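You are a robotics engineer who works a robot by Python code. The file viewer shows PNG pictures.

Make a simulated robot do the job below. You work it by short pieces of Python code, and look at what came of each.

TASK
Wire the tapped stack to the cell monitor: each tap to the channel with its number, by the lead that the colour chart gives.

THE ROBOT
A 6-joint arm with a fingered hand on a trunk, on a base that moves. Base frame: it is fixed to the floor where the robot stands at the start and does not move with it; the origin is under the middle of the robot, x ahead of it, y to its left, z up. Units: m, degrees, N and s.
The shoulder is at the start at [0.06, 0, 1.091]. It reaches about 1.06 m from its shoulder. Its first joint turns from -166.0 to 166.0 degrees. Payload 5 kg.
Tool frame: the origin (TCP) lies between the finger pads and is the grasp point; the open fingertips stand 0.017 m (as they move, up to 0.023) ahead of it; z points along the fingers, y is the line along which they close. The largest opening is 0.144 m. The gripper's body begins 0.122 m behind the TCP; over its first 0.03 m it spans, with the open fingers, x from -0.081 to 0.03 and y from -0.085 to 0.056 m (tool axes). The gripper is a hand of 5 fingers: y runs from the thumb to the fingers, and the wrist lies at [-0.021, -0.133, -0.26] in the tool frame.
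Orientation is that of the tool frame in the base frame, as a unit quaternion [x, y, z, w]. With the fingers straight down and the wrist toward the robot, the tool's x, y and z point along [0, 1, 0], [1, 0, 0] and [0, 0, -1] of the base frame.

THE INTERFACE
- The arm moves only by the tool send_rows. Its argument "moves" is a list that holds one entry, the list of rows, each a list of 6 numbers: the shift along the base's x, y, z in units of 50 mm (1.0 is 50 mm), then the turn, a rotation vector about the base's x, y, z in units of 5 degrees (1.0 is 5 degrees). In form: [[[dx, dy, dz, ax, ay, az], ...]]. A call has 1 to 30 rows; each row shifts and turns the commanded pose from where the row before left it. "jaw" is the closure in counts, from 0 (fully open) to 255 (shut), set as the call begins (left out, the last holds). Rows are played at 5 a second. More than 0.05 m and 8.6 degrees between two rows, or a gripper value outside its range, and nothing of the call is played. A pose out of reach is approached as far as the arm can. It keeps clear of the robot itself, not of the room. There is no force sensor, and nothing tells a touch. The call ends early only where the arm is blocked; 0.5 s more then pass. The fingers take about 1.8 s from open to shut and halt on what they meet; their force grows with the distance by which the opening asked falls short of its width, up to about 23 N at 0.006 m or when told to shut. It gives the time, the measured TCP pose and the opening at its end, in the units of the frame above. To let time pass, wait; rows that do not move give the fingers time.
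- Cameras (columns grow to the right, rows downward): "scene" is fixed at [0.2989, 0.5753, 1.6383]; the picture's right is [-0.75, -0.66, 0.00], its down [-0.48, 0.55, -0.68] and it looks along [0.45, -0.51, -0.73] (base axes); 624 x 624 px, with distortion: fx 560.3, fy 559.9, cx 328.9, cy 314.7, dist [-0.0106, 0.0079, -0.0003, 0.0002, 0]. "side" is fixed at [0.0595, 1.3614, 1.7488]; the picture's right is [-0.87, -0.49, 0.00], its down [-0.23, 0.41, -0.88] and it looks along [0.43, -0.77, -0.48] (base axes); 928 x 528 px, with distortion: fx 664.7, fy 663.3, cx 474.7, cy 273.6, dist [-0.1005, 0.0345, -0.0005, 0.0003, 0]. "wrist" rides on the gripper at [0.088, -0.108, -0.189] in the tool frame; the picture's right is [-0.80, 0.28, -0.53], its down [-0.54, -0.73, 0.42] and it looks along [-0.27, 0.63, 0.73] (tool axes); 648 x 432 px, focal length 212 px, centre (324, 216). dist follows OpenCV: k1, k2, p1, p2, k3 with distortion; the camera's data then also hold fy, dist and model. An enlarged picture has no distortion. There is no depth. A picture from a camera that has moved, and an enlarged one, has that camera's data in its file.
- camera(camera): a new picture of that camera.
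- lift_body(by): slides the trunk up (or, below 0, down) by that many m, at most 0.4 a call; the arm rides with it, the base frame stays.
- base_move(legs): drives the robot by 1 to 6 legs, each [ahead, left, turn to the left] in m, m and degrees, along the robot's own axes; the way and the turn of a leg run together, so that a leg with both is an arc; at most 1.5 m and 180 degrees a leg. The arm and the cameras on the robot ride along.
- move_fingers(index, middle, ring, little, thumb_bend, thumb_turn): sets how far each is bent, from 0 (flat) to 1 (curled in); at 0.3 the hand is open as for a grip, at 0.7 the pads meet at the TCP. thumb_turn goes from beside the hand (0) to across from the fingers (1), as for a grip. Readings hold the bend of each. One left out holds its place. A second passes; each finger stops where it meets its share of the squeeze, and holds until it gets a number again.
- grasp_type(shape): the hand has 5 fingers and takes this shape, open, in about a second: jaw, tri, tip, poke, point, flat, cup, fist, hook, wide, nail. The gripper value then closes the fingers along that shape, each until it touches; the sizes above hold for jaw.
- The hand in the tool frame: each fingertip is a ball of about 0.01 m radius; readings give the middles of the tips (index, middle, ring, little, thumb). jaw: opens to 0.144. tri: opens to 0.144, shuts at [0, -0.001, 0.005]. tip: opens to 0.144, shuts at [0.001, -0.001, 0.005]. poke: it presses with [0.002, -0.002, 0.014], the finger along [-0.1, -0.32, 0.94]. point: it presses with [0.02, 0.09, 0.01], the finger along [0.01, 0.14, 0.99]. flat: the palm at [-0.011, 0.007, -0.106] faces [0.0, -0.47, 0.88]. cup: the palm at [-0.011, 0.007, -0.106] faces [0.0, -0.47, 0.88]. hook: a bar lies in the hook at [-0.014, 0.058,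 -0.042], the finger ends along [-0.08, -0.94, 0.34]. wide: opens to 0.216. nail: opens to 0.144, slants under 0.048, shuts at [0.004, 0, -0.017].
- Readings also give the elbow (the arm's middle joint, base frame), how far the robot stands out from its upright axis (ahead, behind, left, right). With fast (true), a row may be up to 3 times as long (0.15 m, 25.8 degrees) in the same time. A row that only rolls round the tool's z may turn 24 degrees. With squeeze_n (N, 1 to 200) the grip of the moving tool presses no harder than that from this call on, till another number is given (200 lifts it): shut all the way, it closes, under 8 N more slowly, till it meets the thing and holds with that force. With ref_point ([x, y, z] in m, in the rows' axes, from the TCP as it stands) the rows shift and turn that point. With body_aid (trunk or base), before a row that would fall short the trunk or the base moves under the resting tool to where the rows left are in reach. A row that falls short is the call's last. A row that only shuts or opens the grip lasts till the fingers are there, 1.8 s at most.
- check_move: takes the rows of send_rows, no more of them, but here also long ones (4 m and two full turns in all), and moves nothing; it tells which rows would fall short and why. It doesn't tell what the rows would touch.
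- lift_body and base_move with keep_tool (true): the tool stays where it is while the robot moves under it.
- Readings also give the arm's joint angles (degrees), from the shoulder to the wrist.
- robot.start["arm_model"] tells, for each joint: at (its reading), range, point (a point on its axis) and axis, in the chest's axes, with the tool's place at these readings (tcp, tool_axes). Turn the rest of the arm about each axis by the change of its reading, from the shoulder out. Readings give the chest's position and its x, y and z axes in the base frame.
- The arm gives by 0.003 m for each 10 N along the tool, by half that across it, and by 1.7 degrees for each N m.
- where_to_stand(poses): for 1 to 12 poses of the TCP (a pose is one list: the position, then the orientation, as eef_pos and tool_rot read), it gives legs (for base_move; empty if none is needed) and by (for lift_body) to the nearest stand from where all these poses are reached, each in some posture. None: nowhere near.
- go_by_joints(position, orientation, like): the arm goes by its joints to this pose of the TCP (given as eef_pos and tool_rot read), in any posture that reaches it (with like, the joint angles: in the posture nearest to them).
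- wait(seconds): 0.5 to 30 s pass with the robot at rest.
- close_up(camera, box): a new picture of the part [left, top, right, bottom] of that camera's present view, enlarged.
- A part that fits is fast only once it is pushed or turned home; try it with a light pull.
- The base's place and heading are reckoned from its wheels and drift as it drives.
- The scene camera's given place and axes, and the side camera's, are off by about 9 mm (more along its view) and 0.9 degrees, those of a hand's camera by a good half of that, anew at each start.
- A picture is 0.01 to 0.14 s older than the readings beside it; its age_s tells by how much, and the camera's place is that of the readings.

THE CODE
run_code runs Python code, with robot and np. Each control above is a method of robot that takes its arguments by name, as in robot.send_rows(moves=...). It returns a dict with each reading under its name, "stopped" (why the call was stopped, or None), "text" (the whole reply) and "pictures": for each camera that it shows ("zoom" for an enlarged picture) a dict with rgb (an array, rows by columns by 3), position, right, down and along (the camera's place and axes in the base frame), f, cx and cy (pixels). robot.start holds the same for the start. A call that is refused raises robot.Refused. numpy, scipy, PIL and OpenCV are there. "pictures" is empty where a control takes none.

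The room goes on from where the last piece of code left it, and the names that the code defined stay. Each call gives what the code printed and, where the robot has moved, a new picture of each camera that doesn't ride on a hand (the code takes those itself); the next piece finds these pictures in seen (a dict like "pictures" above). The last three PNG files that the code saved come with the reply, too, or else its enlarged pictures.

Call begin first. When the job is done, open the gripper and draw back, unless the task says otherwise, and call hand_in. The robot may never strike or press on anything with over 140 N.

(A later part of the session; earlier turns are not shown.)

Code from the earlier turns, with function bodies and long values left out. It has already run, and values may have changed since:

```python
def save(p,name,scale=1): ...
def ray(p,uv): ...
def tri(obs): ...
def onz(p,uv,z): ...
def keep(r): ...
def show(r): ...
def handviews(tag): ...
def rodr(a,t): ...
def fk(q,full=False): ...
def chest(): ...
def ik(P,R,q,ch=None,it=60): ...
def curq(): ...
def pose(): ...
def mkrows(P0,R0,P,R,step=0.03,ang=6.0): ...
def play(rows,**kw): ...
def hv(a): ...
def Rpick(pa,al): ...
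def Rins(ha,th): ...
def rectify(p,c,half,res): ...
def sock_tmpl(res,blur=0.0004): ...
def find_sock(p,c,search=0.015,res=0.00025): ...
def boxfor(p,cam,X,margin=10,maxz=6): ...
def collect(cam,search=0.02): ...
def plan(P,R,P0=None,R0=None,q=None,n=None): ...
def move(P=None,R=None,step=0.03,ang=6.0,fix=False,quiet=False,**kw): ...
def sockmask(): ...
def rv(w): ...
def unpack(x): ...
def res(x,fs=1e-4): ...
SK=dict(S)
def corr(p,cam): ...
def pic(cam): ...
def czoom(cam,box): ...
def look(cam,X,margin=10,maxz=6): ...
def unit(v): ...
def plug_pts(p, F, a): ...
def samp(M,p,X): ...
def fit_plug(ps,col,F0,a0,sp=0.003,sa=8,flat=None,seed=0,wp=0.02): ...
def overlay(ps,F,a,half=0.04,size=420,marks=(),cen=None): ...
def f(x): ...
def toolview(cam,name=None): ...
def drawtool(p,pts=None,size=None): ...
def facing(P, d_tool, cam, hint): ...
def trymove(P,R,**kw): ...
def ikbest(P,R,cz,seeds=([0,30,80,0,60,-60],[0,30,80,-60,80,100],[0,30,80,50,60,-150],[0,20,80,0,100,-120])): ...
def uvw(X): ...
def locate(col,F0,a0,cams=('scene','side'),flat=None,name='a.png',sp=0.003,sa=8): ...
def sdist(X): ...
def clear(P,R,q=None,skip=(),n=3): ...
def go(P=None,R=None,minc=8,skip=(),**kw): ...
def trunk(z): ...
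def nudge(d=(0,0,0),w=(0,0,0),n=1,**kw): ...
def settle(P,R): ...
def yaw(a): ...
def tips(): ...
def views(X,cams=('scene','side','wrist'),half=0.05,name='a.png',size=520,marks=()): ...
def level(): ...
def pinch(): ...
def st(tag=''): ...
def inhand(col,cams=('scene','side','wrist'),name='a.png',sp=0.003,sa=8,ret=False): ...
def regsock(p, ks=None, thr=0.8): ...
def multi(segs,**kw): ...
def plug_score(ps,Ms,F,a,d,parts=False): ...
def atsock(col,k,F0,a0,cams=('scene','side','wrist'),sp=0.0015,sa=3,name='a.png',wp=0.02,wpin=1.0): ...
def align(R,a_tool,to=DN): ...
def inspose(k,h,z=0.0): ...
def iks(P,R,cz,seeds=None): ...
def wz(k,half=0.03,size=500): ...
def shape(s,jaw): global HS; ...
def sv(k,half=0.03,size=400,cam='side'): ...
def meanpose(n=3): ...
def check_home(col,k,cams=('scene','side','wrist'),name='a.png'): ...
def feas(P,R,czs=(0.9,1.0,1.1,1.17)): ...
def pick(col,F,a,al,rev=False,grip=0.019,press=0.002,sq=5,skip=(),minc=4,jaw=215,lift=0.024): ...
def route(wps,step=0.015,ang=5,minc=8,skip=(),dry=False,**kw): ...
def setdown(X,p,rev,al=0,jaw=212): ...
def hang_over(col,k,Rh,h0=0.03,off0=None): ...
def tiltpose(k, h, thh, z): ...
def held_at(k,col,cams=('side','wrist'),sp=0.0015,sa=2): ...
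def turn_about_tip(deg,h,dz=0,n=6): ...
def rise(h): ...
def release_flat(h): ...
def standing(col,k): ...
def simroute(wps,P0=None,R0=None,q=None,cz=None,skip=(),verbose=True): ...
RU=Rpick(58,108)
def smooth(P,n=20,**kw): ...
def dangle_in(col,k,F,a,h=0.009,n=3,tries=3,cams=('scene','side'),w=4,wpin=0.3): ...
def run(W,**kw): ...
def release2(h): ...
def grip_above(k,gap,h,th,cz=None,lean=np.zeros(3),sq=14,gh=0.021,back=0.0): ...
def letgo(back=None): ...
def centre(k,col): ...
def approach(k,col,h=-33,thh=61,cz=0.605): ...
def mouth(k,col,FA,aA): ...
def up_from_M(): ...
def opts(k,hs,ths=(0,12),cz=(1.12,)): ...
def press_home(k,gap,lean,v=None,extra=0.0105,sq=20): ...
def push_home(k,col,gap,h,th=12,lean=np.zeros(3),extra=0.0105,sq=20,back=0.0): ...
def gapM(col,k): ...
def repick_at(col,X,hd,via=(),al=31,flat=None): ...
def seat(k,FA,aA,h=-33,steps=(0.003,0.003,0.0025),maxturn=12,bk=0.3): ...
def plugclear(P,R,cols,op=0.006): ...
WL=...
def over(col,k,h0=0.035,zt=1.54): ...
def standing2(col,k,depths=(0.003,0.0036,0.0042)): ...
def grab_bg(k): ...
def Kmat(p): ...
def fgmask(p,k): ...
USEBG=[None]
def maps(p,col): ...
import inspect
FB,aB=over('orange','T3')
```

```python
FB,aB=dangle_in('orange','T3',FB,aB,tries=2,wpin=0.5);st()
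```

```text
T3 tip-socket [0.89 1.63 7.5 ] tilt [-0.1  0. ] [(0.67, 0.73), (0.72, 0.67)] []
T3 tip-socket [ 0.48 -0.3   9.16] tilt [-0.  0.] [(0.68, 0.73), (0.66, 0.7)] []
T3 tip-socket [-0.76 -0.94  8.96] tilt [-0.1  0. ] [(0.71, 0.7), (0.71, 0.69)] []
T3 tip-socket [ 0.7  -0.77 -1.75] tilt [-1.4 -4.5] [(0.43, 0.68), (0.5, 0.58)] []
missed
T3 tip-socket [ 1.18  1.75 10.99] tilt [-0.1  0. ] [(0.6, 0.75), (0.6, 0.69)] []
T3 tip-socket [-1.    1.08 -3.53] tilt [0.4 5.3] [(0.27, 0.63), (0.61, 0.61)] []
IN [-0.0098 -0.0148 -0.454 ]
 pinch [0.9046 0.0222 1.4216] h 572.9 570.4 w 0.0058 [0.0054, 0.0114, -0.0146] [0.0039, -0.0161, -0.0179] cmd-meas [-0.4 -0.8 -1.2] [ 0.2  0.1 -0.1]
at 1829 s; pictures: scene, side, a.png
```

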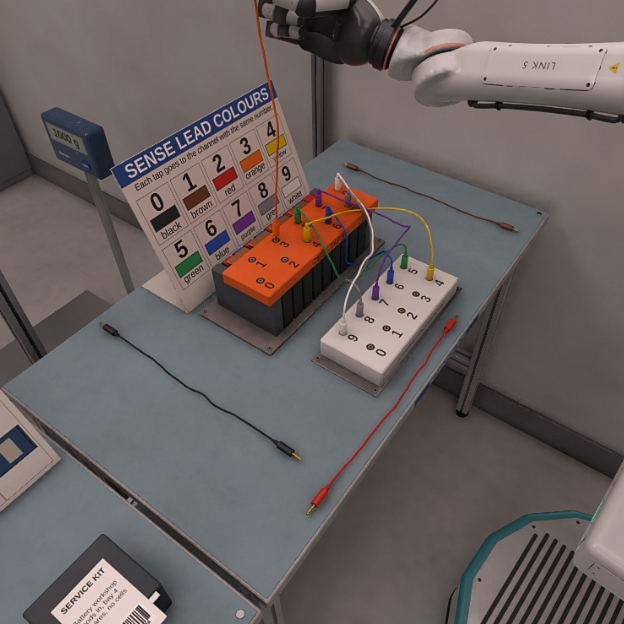

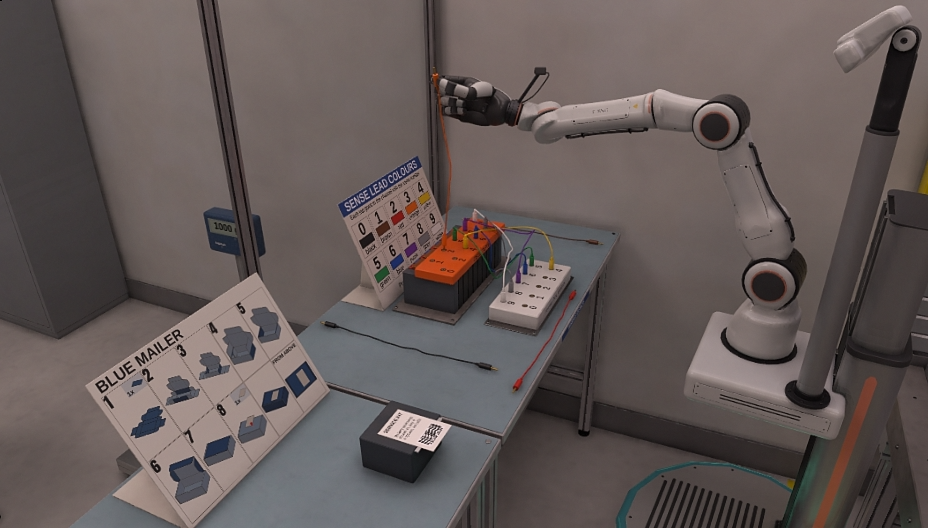

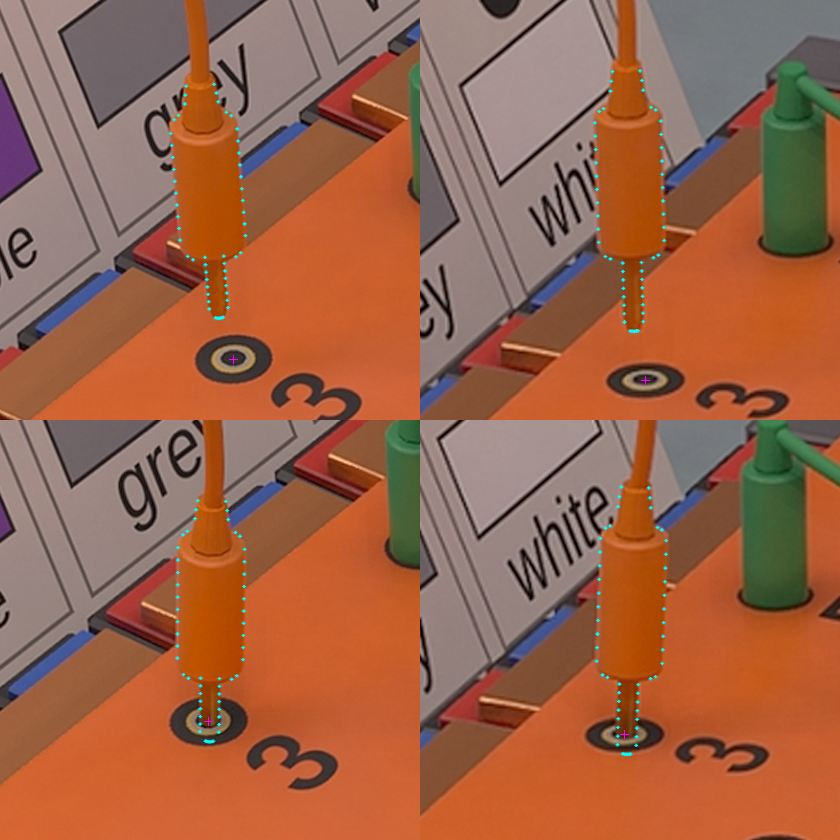

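```python
USEBG[0]=None
for k in ('M3','M2','M1','M0'):
    for h in (-33,-25):
        try: print(k,h,iks(*inspose(k,h,-0.008),0.605))
        except Exception as e: print(k,h,e)
print(SK['T4'],SK['M4'],SK['T5'])
W=[([0.895,0.015,1.36],Rpick(58,102)),([0.87,0.0,1.28],Rpick(60,75)),([0.83,-0.02,1.20],Rpick(90,25)),([0.76,-0.04,1.15],Rins(-45,15)),0.91,([0.72,-0.06,1.08],Rins(-38,38)),0.74,([0.675,-0.088,1.0],Rins(-35,50)),0.66]
print(simroute(W))
```

```text
M3 -33 [array([  12.4912,  -18.0912,   98.6668,   22.6983,   43.2931, -115.1519]), array([  12.4702,  -18.0939,   98.6636, -134.8626,  -43.294 ,   87.3247])]
M3 -25 [array([  18.0358,  -16.23  ,   97.1219,   33.6912,   53.4434, -133.6257]), array([  18.0227,  -16.2246,   97.1021, -118.0476,  -53.4583,   74.6652])]
M2 -33 [array([  3.0316, -19.9605, 100.1858,  10.4006,  38.6224, -99.1963]), array([   3.0068,  -19.9499,  100.149 , -149.7534,  -38.6558,  100.7469])]
M2 -25 [array([   9.1016,  -18.9152,   99.3349,   26.97  ,   46.6344, -121.7951]), array([   9.0804,  -18.9213,   99.3263, -128.7158,  -46.6428,   82.554 ])]
M1 -33 [array([ -6.8836, -20.4123, 100.5206,  -5.9033,  36.3728, -80.6222])]
M1 -25 [array([  -0.5741,  -20.2754,  100.4175,   16.3543,   40.7515, -106.7812]), array([  -0.5961,  -20.2696,  100.3978, -142.6224,  -40.7692,   94.3068])]
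M0 -33 [array([-16.6687, -19.4317,  99.748 , -23.4771,  37.1631, -62.4353])]
M0 -25 [array([-10.5026, -20.1914, 100.3432,   1.6383,  36.9683, -88.9545]), array([ -10.5212,  -20.1878,  100.334 , -159.3944,  -36.9853,  110.0614])]
[ 0.8608 -0.0187  0.9775] [ 0.6707 -0.1626  0.8955] [ 0.9118 -0.048   0.9775]
[0.895 0.015 1.36 ] [  9.  20.  91. 122.  48. -53.] True step 3 minJ5 46 (237, 'ulnar', 'T6')
[0.87 0.   1.28] [ 12.  15.  91.  84.  38. -31.] True step 7 minJ5 38 (209, 'lPIP', 'T6')
[ 0.83 -0.02  1.2 ] [ 10.  27.  61.  11.  70. -28.] True step 7 minJ5 40 (188, 'itip', 'T4')
[ 0.76 -0.04  1.15] [  6.  14.  82.   9.  61. -82.] True step 4 minJ5 61 (161, 'itip', 'T4')
trunk 0.91 [  6.  21.  48.  -7.  91. -81.] True
[ 0.72 -0.06  1.08] [  4.  -4.  95.   7.  48. -91.] True step 10 minJ5 48 (138, 'itip', 'lid')
trunk 0.74 [  4.   5.  60.  -8.  78. -91.] True
[ 0.675 -0.088  1.   ] [   8.  -15.   98.    9.   48. -101.] True step 11 minJ5 48 (73, 'itip', 'M7')
trunk 0.66 [   8.  -11.   82.    2.   61. -100.] True
True
at 1829 s; pictures: none, as the robot has not moved
```

```python
run(W);st();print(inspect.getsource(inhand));r=inhand('orange',cams=('side','wrist'));print(r)
for h in (-33,-25,-45):
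    print(h,clear(*inspose('M3',h,-0.008)),clear(*tiltpose('M3',h,60,0.0)))
```

```text
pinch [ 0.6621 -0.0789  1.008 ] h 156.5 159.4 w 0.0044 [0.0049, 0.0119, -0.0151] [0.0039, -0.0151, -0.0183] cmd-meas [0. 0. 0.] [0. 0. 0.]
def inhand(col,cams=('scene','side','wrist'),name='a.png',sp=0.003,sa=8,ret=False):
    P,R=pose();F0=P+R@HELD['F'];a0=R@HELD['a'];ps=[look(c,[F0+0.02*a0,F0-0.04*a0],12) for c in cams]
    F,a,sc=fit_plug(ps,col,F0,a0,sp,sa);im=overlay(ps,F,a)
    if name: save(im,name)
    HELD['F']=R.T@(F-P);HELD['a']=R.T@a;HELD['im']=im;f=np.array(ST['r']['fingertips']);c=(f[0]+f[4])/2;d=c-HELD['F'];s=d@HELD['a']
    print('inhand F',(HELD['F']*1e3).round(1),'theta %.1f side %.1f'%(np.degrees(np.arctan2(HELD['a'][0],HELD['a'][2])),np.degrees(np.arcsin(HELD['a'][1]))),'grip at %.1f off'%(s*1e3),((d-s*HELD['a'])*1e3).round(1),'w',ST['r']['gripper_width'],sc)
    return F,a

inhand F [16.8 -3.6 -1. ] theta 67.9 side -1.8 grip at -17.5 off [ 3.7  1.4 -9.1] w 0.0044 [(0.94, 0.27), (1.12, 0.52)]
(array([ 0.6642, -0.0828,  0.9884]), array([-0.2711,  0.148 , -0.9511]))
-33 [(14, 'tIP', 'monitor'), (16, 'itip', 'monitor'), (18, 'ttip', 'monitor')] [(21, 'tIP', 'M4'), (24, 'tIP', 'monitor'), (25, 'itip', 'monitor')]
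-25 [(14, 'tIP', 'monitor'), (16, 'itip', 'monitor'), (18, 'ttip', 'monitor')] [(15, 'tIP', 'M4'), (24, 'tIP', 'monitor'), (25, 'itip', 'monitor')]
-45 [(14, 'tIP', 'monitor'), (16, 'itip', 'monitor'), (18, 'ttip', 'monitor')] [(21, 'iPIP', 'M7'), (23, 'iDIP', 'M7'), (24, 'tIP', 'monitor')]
at 1849 s; pictures: scene, side, a.png
```

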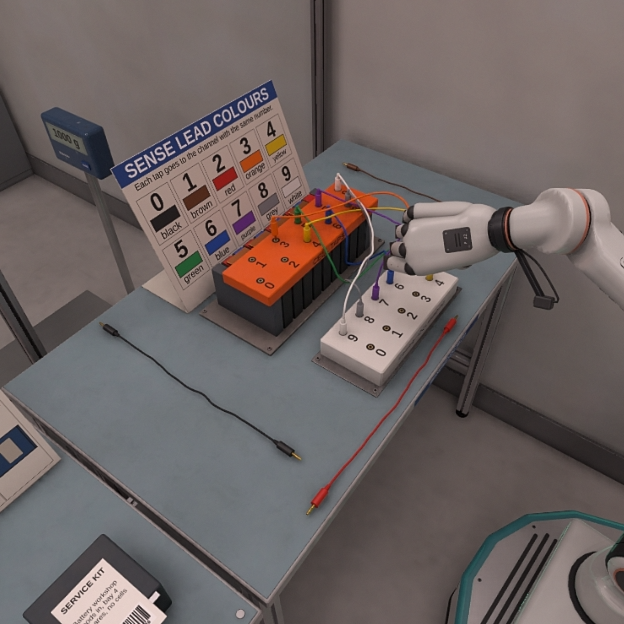

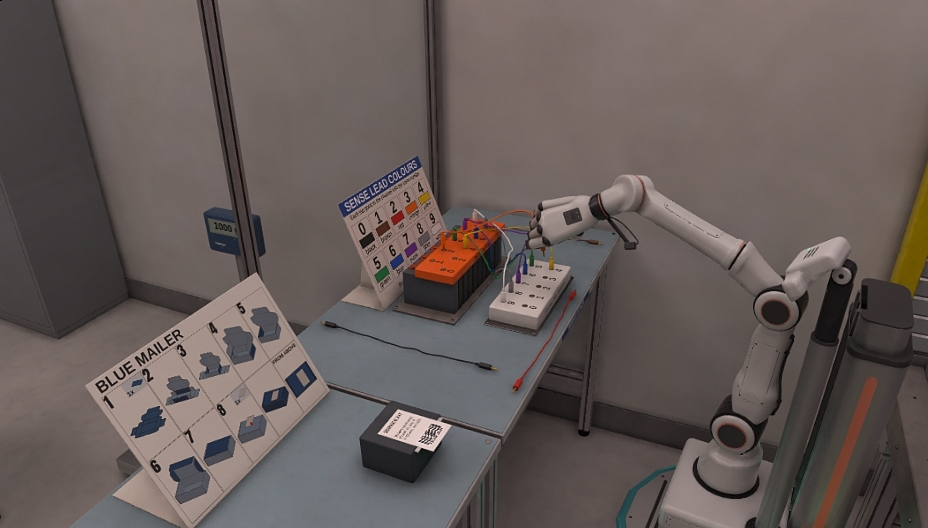

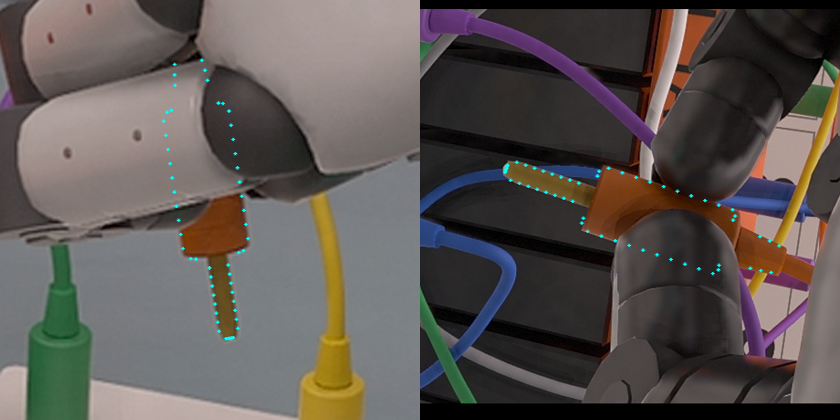

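```python
FA,aA=approach('M3','orange',thh=61);st()
```

```text
M3 tip-socket [-1.55  2.63  5.91] tilt [-5.1  3.4] [(0.53, 0.03), (1.15, 0.38)] [[('M3', 0.91)]]
kin [-1.75  2.17  6.54]
M3 tip-socket [ 0.83 -0.21  2.98] tilt [-5.1  3.2] [(0.55, 0.04), (1.13, 0.36)] [[('M3', 0.92)]]
kin [ 0.29 -1.7   3.62]
 pinch [ 0.6621 -0.1061  0.935 ] h 84.1 85.9 w 0.0044 [0.0049, 0.0119, -0.0151] [0.0039, -0.0151, -0.0183] cmd-meas [ 0.9 -0.8 -0.5] [ 0.3 -0.2 -0.1]
 pinch [ 0.6621 -0.1061  0.935 ] h 84.1 85.9 w 0.0044 [0.0049, 0.0119, -0.0151] [0.0039, -0.0151, -0.0183] cmd-meas [ 0.9 -0.8 -0.5] [ 0.3 -0.2 -0.1]
at 1855 s; pictures: scene, side, a.png
```

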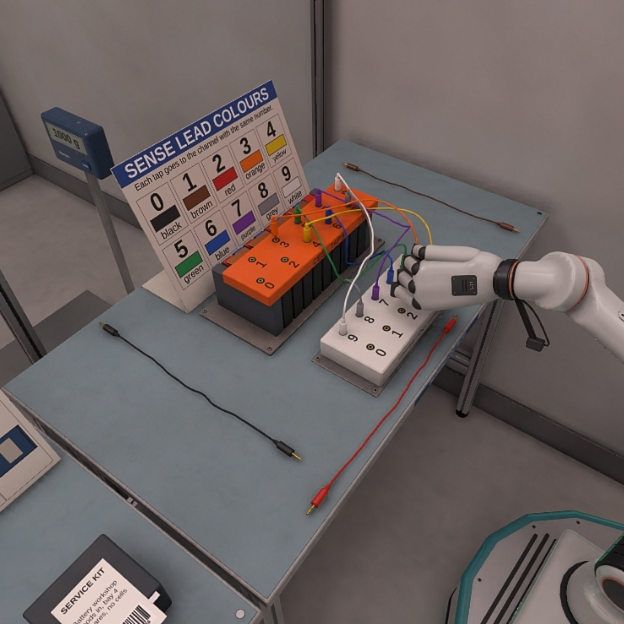

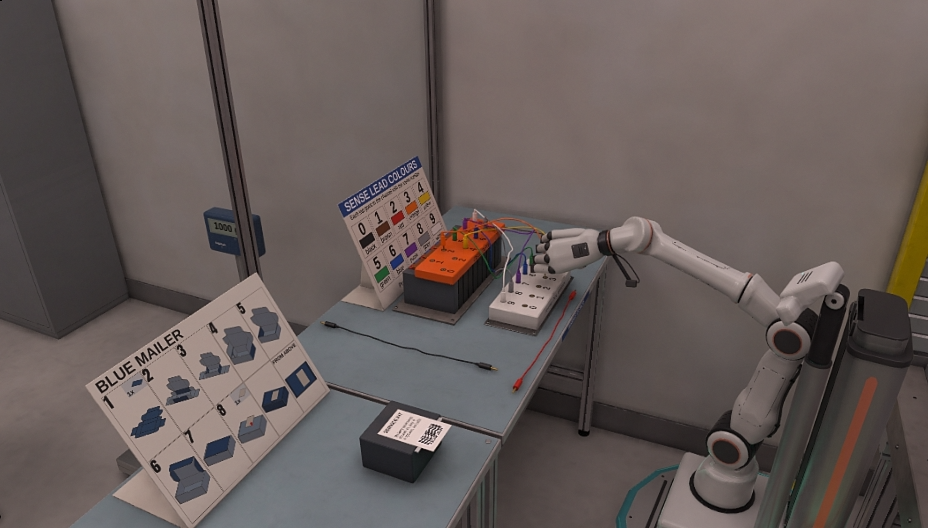

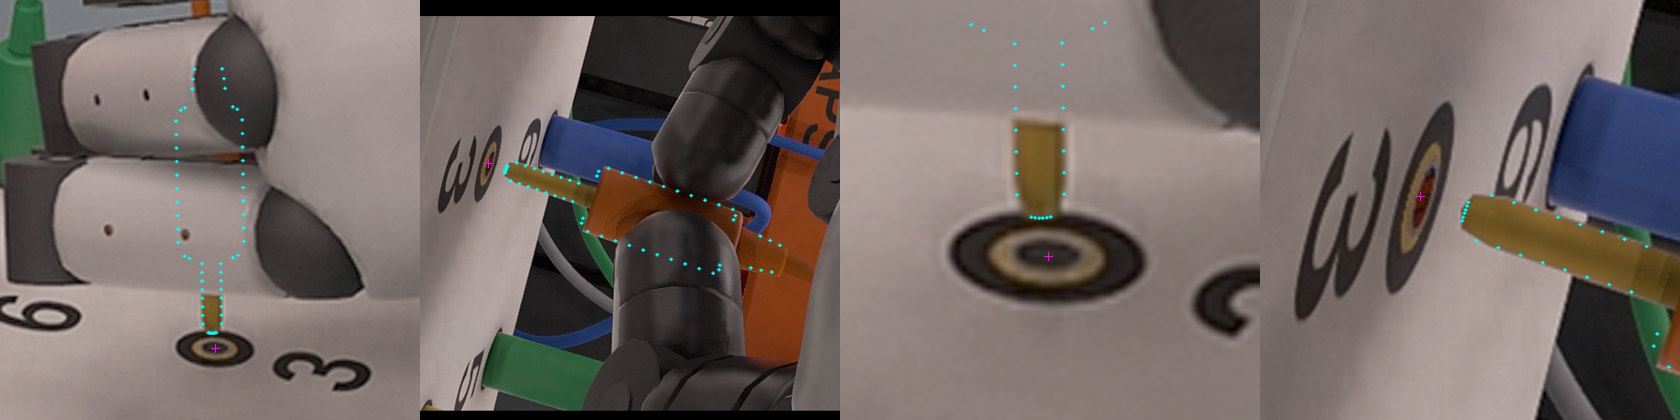

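```python
FA,aA=mouth('M3','orange',FA,aA);st()
```

```text
M3 tip-socket [-0.66 -0.49 -1.45] tilt [-6.7  3.8] [(0.33, 0.03), (1.01, 0.52)] [[('M3', 0.88)]]
kin [-1.01 -1.6  -0.78]
 pinch [ 0.6608 -0.106   0.9306] h 79.7 81.5 w 0.0044 [0.0049, 0.0119, -0.0151] [0.0039, -0.0151, -0.0183] cmd-meas [ 1.5 -0.7 -0.8] [ 0.3 -0.2 -0.1]
at 1857 s; pictures: scene, side, a.png
```

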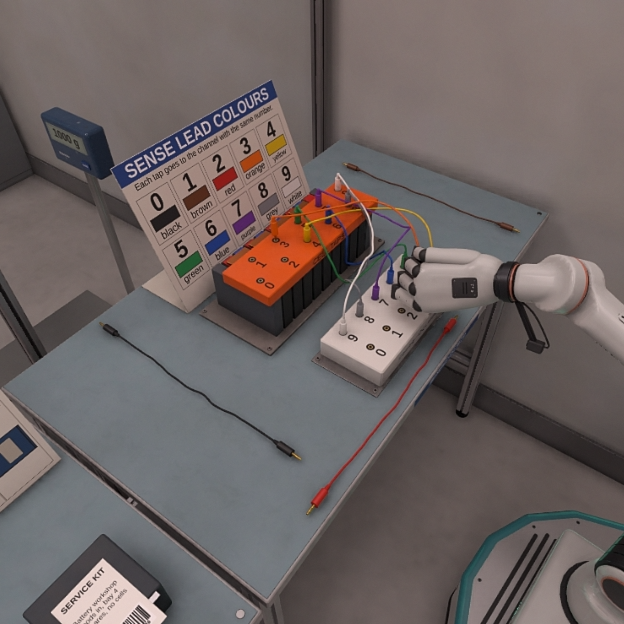

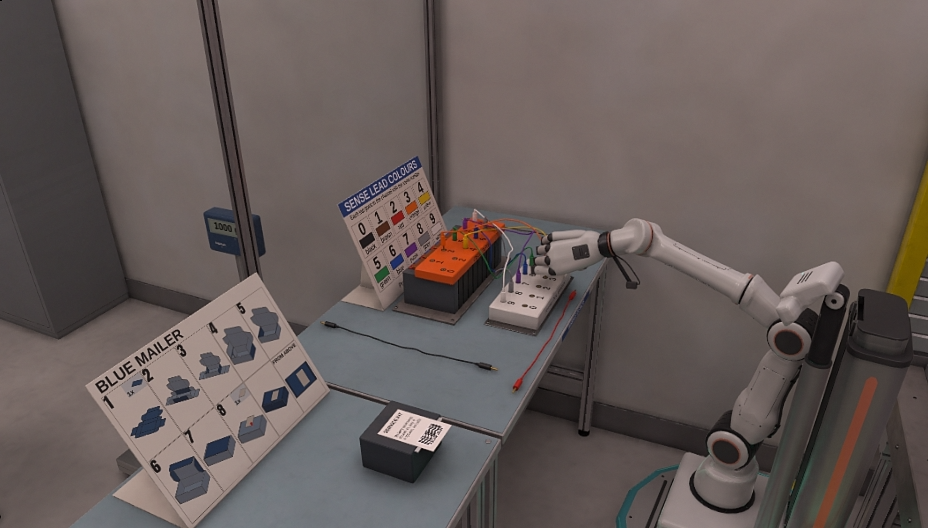

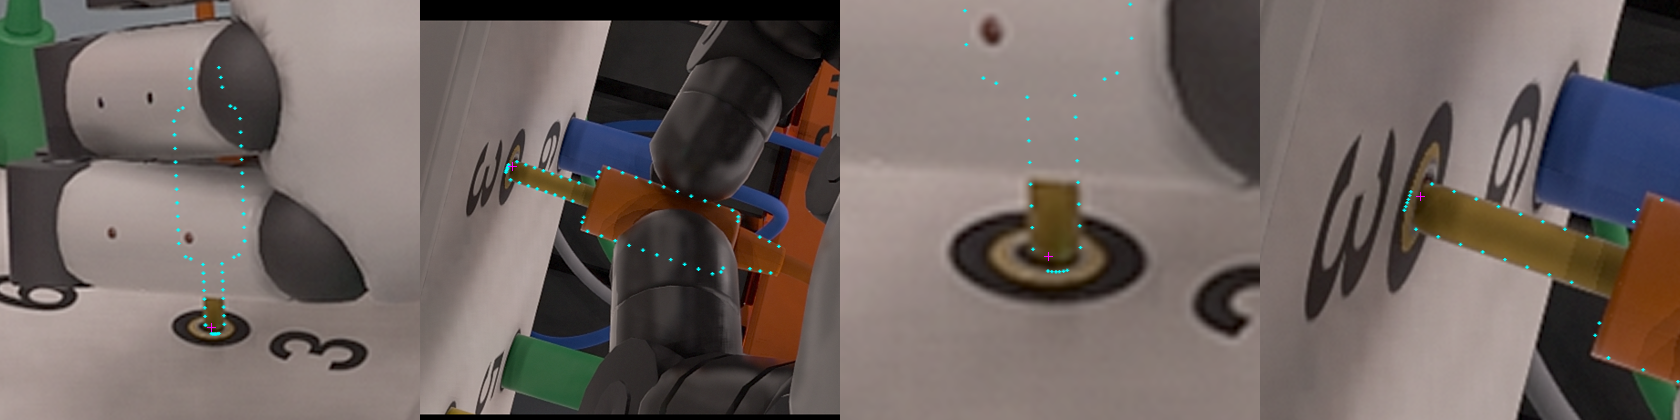

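```python
seat('M3',FA,aA)
```

```text
pinch [ 0.6573 -0.1036  0.9249] h 73.6 76.1 w 0.0044 [0.0049, 0.0119, -0.0151] [0.0024, -0.0149, -0.0175] cmd-meas [ 1.5 -0.2  0.6] [-0.  -0.1 -0. ]
 pinch [ 0.6547 -0.1046  0.9218] h 71.5 72.1 w 0.0041 [0.0049, 0.0119, -0.0151] [0.0043, -0.0162, -0.0174] cmd-meas [ 2.7  1.  -0.3] [-0.  -0.1 -0. ]
 pinch [ 0.6569 -0.1043  0.9203] h 70.3 70.3 w 0.004 [0.0042, 0.0109, -0.0149] [0.0043, -0.0162, -0.0174] cmd-meas [-0.2  0.5 -1. ] [-0.  -0.1 -0. ]
[(12, 'tIP', 'monitor'), (14, 'itip', 'monitor'), (15, 'ttip', 'monitor')]
at 1862 s; pictures: scene, side, b.png
```

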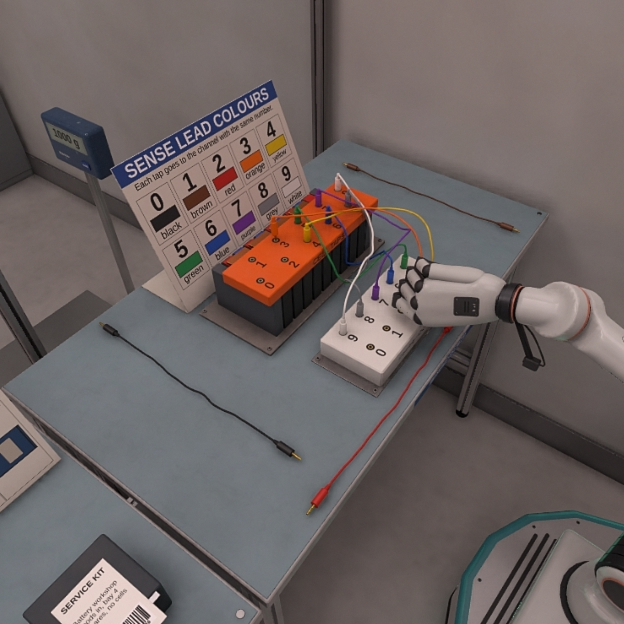

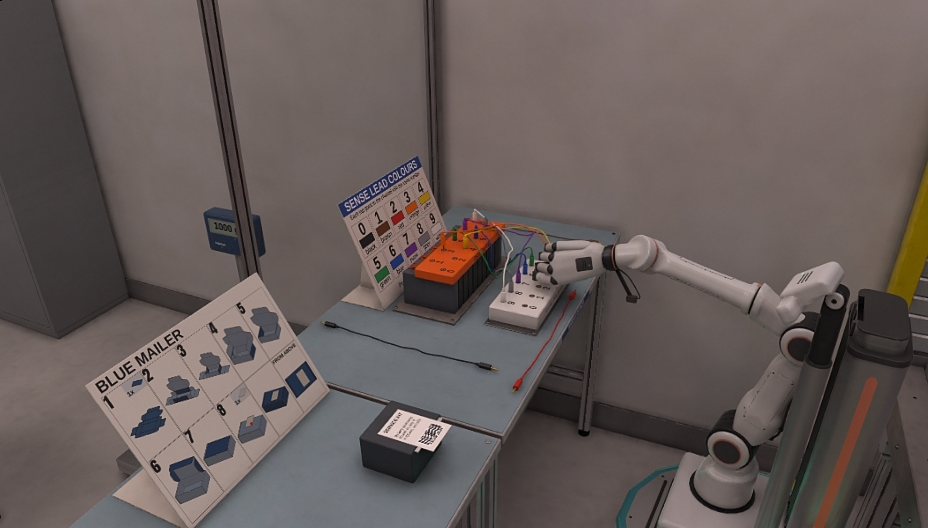

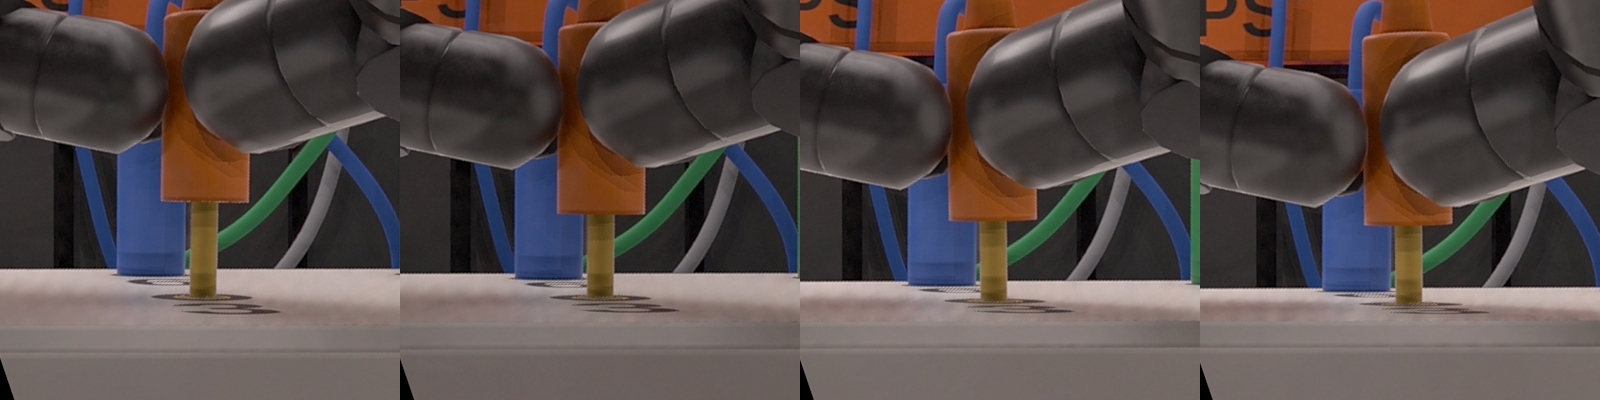

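```python
nudge([0,0,0.0005]);nudge(n=2,jaw=225);i1=wz('M3',size=400);st()
P=pinch();e=SK['M3']-P;print(e)
nudge([e[0]*0.85,e[1]*0.85,0.006],n=4);i2=wz('M3',size=400);st();save(np.hstack([i1,i2]),'b.png')
```

```text
 pinch [ 0.6577 -0.1025  0.9211] h 70.4 71.7 w 0.0179 [0.0044, 0.0186, -0.0158] [0.0026, -0.0203, -0.0181] cmd-meas [-0.4  0.5 -0.2] [-0.  -0.1 -0. ]
[ 0.0078 -0.0063 -0.0256]
 pinch [ 0.6637 -0.1072  0.926 ] h 75.3 76.6 w 0.0179 [0.0044, 0.0186, -0.0158] [0.0026, -0.0203, -0.0181] cmd-meas [ 0.2 -0.2  0.9] [-0.  -0.1 -0. ]
at 1865 s; pictures: scene, side, b.png
```

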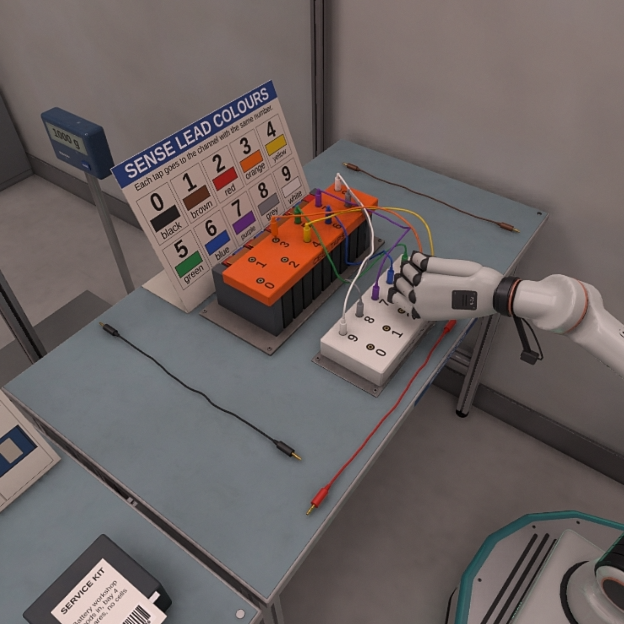

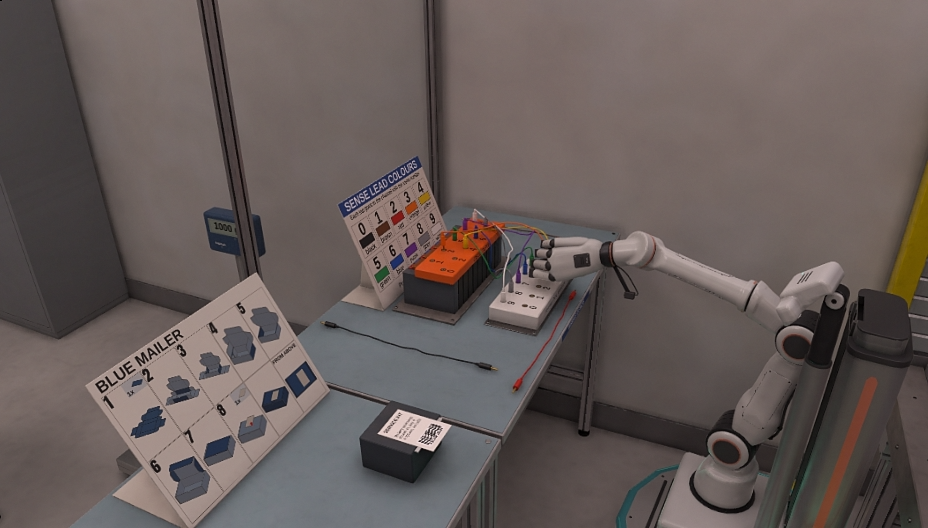

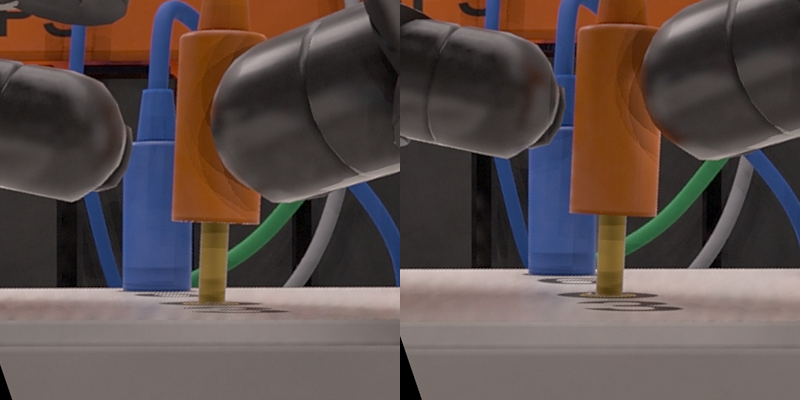

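```python
nudge(n=4,jaw=255,squeeze_n=10);ims=[wz('M3',size=400)];st()
for s in (0.003,0.003,0.002):
    nudge([0,0,-s]-0.15*s*hv(-33),n=3);ims.append(wz('M3',size=400));st()
print(clear(*pose()));save(np.hstack(ims),'b.png')
```

```text
pinch [ 0.6633 -0.1065  0.9255] h 75.1 75.8 w 0.0081 [0.0051, 0.0148, -0.0164] [0.004, -0.015, -0.0178] cmd-meas [0.6 0.  0.5] [-0.  -0.1 -0. ]
 pinch [ 0.6644 -0.1067  0.9244] h 74.0 74.7 w 0.0078 [0.004, 0.0144, -0.0161] [0.003, -0.0153, -0.0179] cmd-meas [-0.7 -0.1 -0.5] [-0.  -0.1 -0. ]
 pinch [ 0.6625 -0.107   0.9219] h 71.5 72.2 w 0.0077 [0.004, 0.0144, -0.0161] [0.003, -0.0153, -0.0179] cmd-meas [ 0.9  0.4 -1. ] [-0.  -0.1 -0. ]
 pinch [ 0.663  -0.1066  0.9204] h 70.0 70.7 w 0.0077 [0.004, 0.0144, -0.0161] [0.003, -0.0153, -0.0179] cmd-meas [ 0.1  0.2 -1.5] [-0.  -0.1 -0. ]
[(11, 'tIP', 'monitor'), (13, 'itip', 'monitor'), (14, 'ttip', 'monitor')]
at 1869 s; pictures: scene, side, b.png
```

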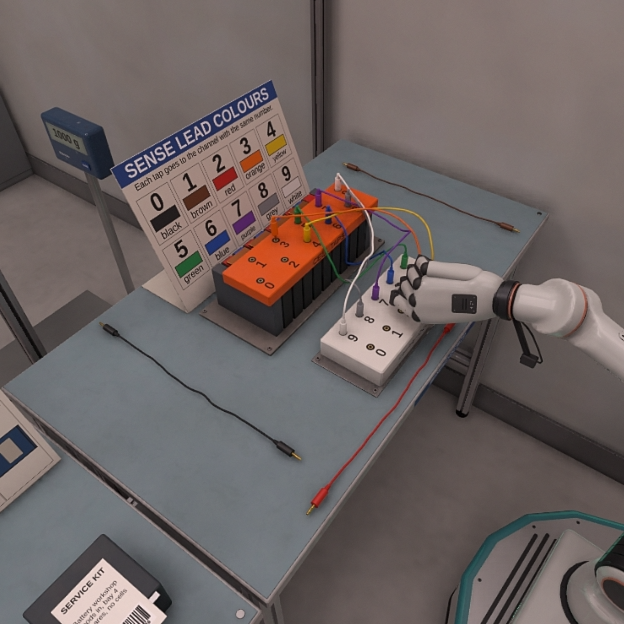

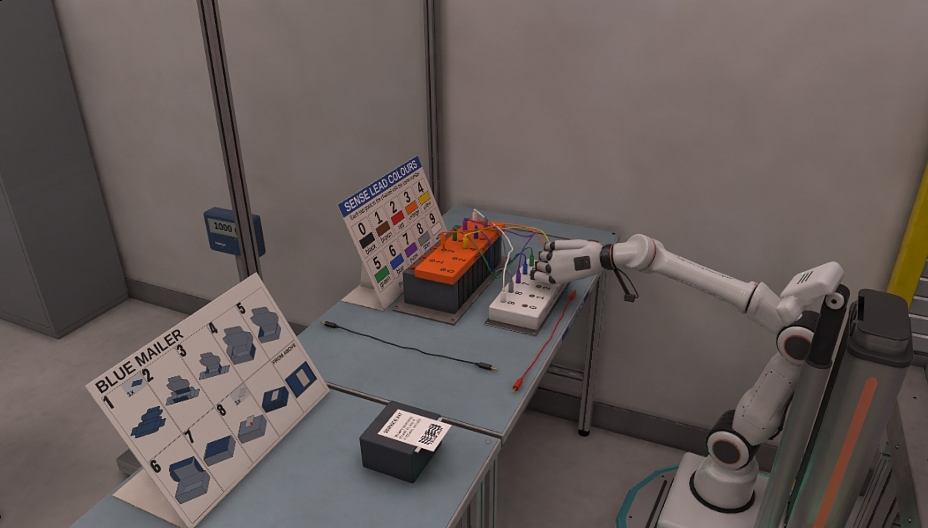

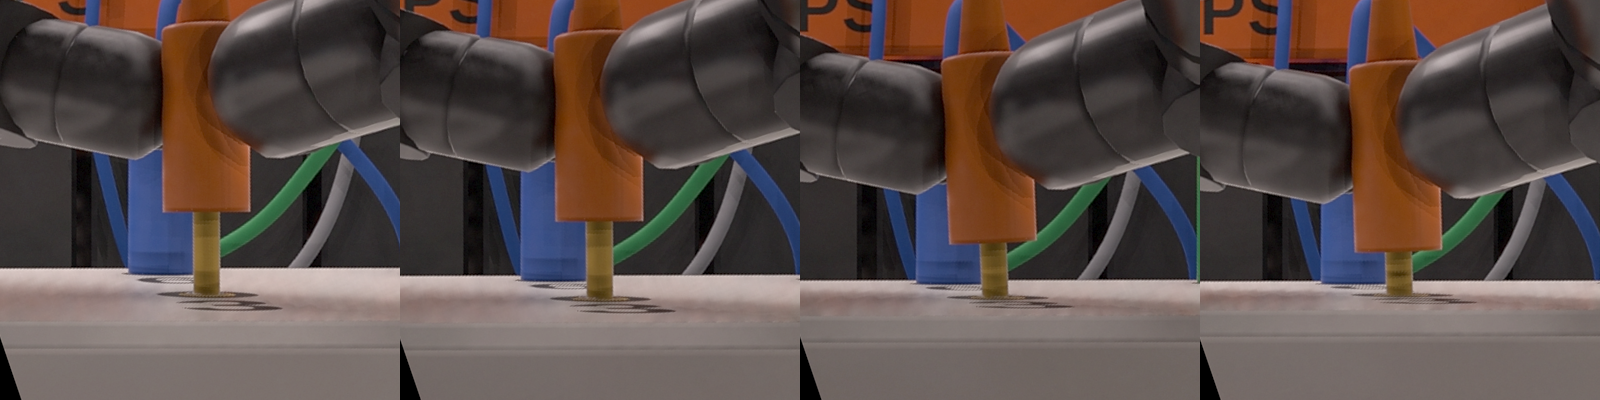

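```python
release2(-33);up_from_M()
T=SK['T3'];run([1.05,([T[0]-0.06,T[1]+0.03,1.2],Rins(-45,15)),1.12])
USEBG[0]='T3'
gap,lean=standing('orange','T3');print(gap,lean)
```

```text
T3 tip-socket [-0.44  0.3  -3.5 ] tilt [-5.3  1.4] [(0.21, 0.64), (0.46, 0.59), (0.2, 0.51)] [[('T2', 0.98), ('T3', 0.86)]]
gap 13.9 lean [ 3.0925 -0.6399  0.    ]
0.013917200404170438 [ 0.0015 -0.0003  0.    ]
at 1896 s; pictures: scene, side, 2503_zoom.png, 2504_zoom.png, 2506_zoom.png
```

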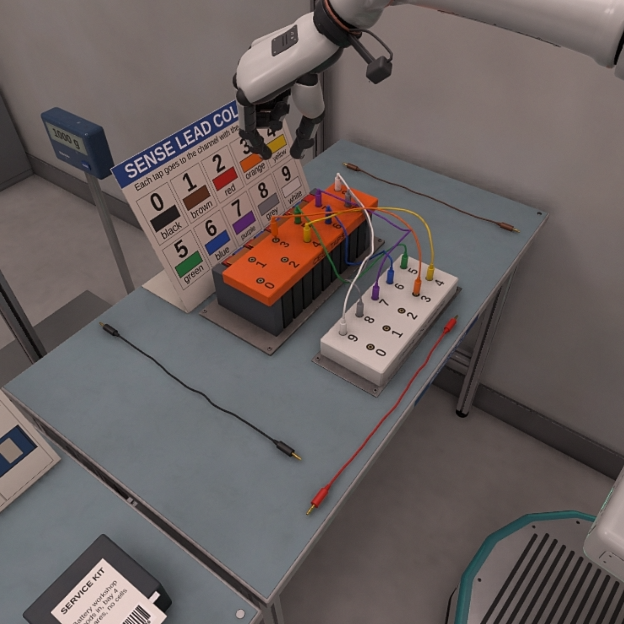

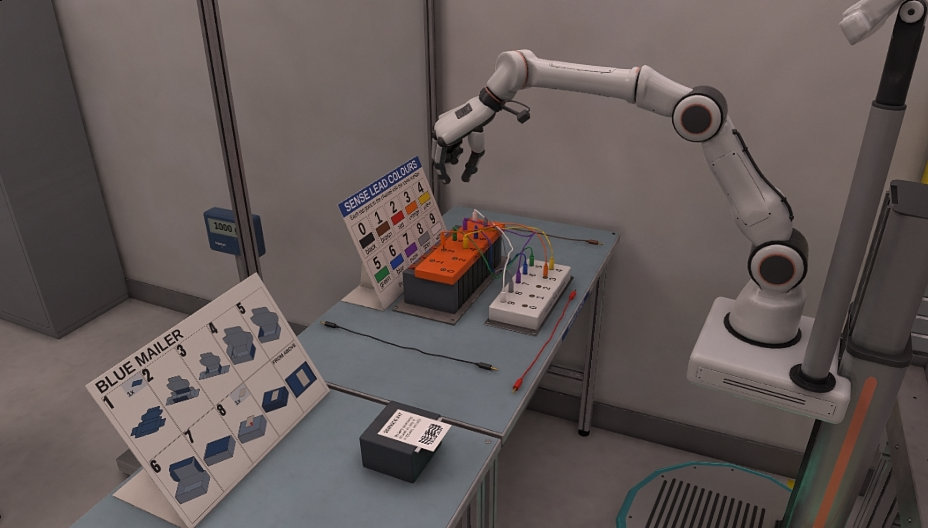

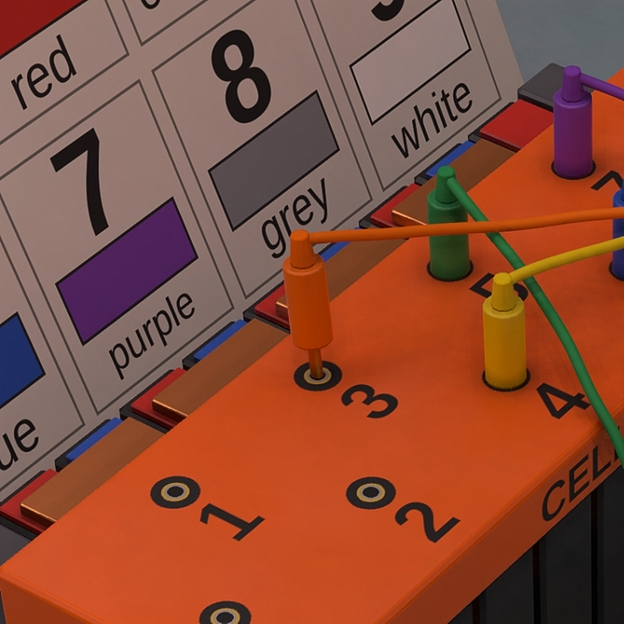

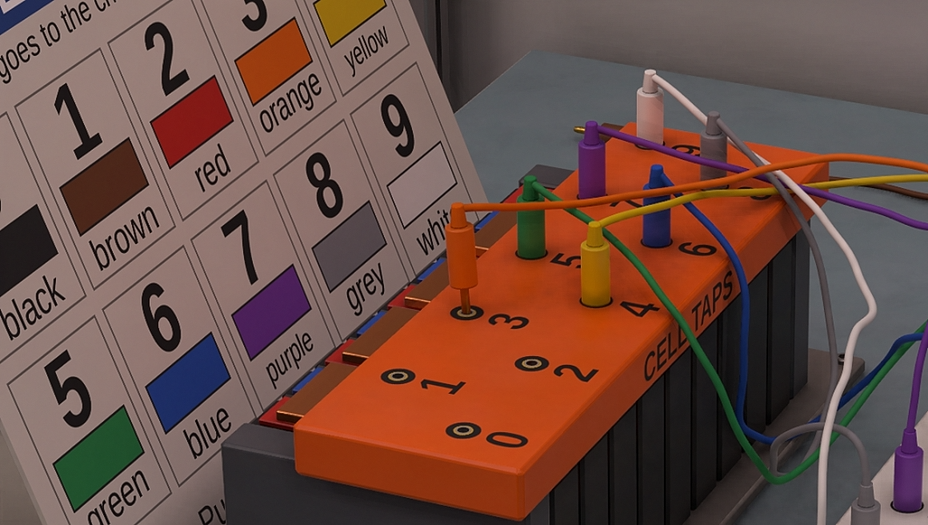

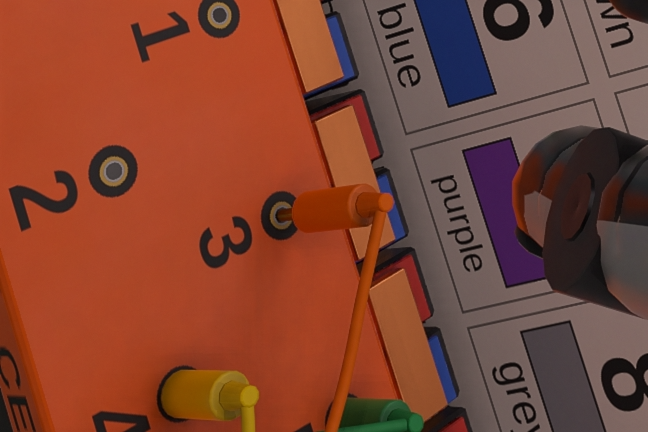

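```python
opts('T3',(-60,-75,-90,-105),(10,18))
```

```text
-60 10 [(16, 'tIP', 'T4'), (26, 'ttip', 'T4'), (34, 'tMCP', 'T4')] (1.12, [-1, 44, 63, 5, 43, -52])
-60 18 [(18, 'tIP', 'T4'), (26, 'ttip', 'T4'), (36, 'tMCP', 'T4')] (1.12, [-4, 41, 69, -5, 34, -43])
-75 10 [(22, 'tIP', 'T4'), (27, 'ttip', 'T4'), (41, 'tMCP', 'T4')] (1.12, [-4, 43, 65, -13, 40, -22])
-75 18 [(25, 'tIP', 'T4'), (28, 'ttip', 'T4'), (45, 'tMCP', 'T4')] (1.12, [-7, 42, 67, -28, 38, -11])
-90 10 [(30, 'tIP', 'T4'), (30, 'ttip', 'T4'), (49, 'rDIP', 'T5')] (1.12, [-7, 44, 63, -32, 45, 5])
-90 18 [(30, 'ttip', 'T4'), (33, 'tIP', 'T4'), (52, 'itip', 'T5')] (1.12, [-10, 46, 61, -45, 49, 10])
-105 10 [(34, 'ttip', 'T4'), (38, 'tIP', 'T4'), (40, 'rPIP', 'T5')] (1.12, [-10, 48, 57, -46, 56, 23])
-105 18 [(34, 'ttip', 'T4'), (42, 'tIP', 'T4'), (47, 'itip', 'T5')] (1.12, [-13, 52, 51, -55, 65, 20])
at 1896 s; pictures: none, as the robot has not moved
```

```python
push_home('T3','orange',gap,-95,12,lean)
```

```text
open pinch [0.9088 0.0193 1.012 ] h 161.3 162.6 w 0.0245 [0.0003, 0.0229, 0.0056] [0.0, -0.0253, 0.0044] cmd-meas [-1.  -0.7 -1.4] [ 0.  -0.1  0.1]
closed pinch [0.9083 0.0203 1.0125] h 161.3 163.6 w 0.0094 [0.0024, 0.0128, 0.0054] [-0.0002, -0.0164, 0.0036] cmd-meas [-1.  -0.6 -1.6] [-0.1 -0.   0.1]
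 pinch [0.906  0.018  1.0077] h 156.5 158.8 w 0.0086 [0.0024, 0.0128, 0.0054] [-0.0002, -0.0164, 0.0036] cmd-meas [-0.2  2.  -4.7] [-0.   0.1  0.1]
 pinch [0.9044 0.0194 0.9987] h 148.1 149.3 w 0.0084 [0.0018, 0.0104, 0.005] [0.0001, -0.0156, 0.004] cmd-meas [ 0.6  0.5 -8.2] [-0.   0.1  0.1]
 pinch [0.9049 0.0196 0.9983] h 147.7 148.9 w 0.0086 [0.0018, 0.0104, 0.005] [0.0001, -0.0156, 0.004] cmd-meas [  0.1   0.3 -11.8] [-0.   0.3  0.1]
pinch went down 14.2 of 13.9
at 1910 s; pictures: scene, side, a.png
```

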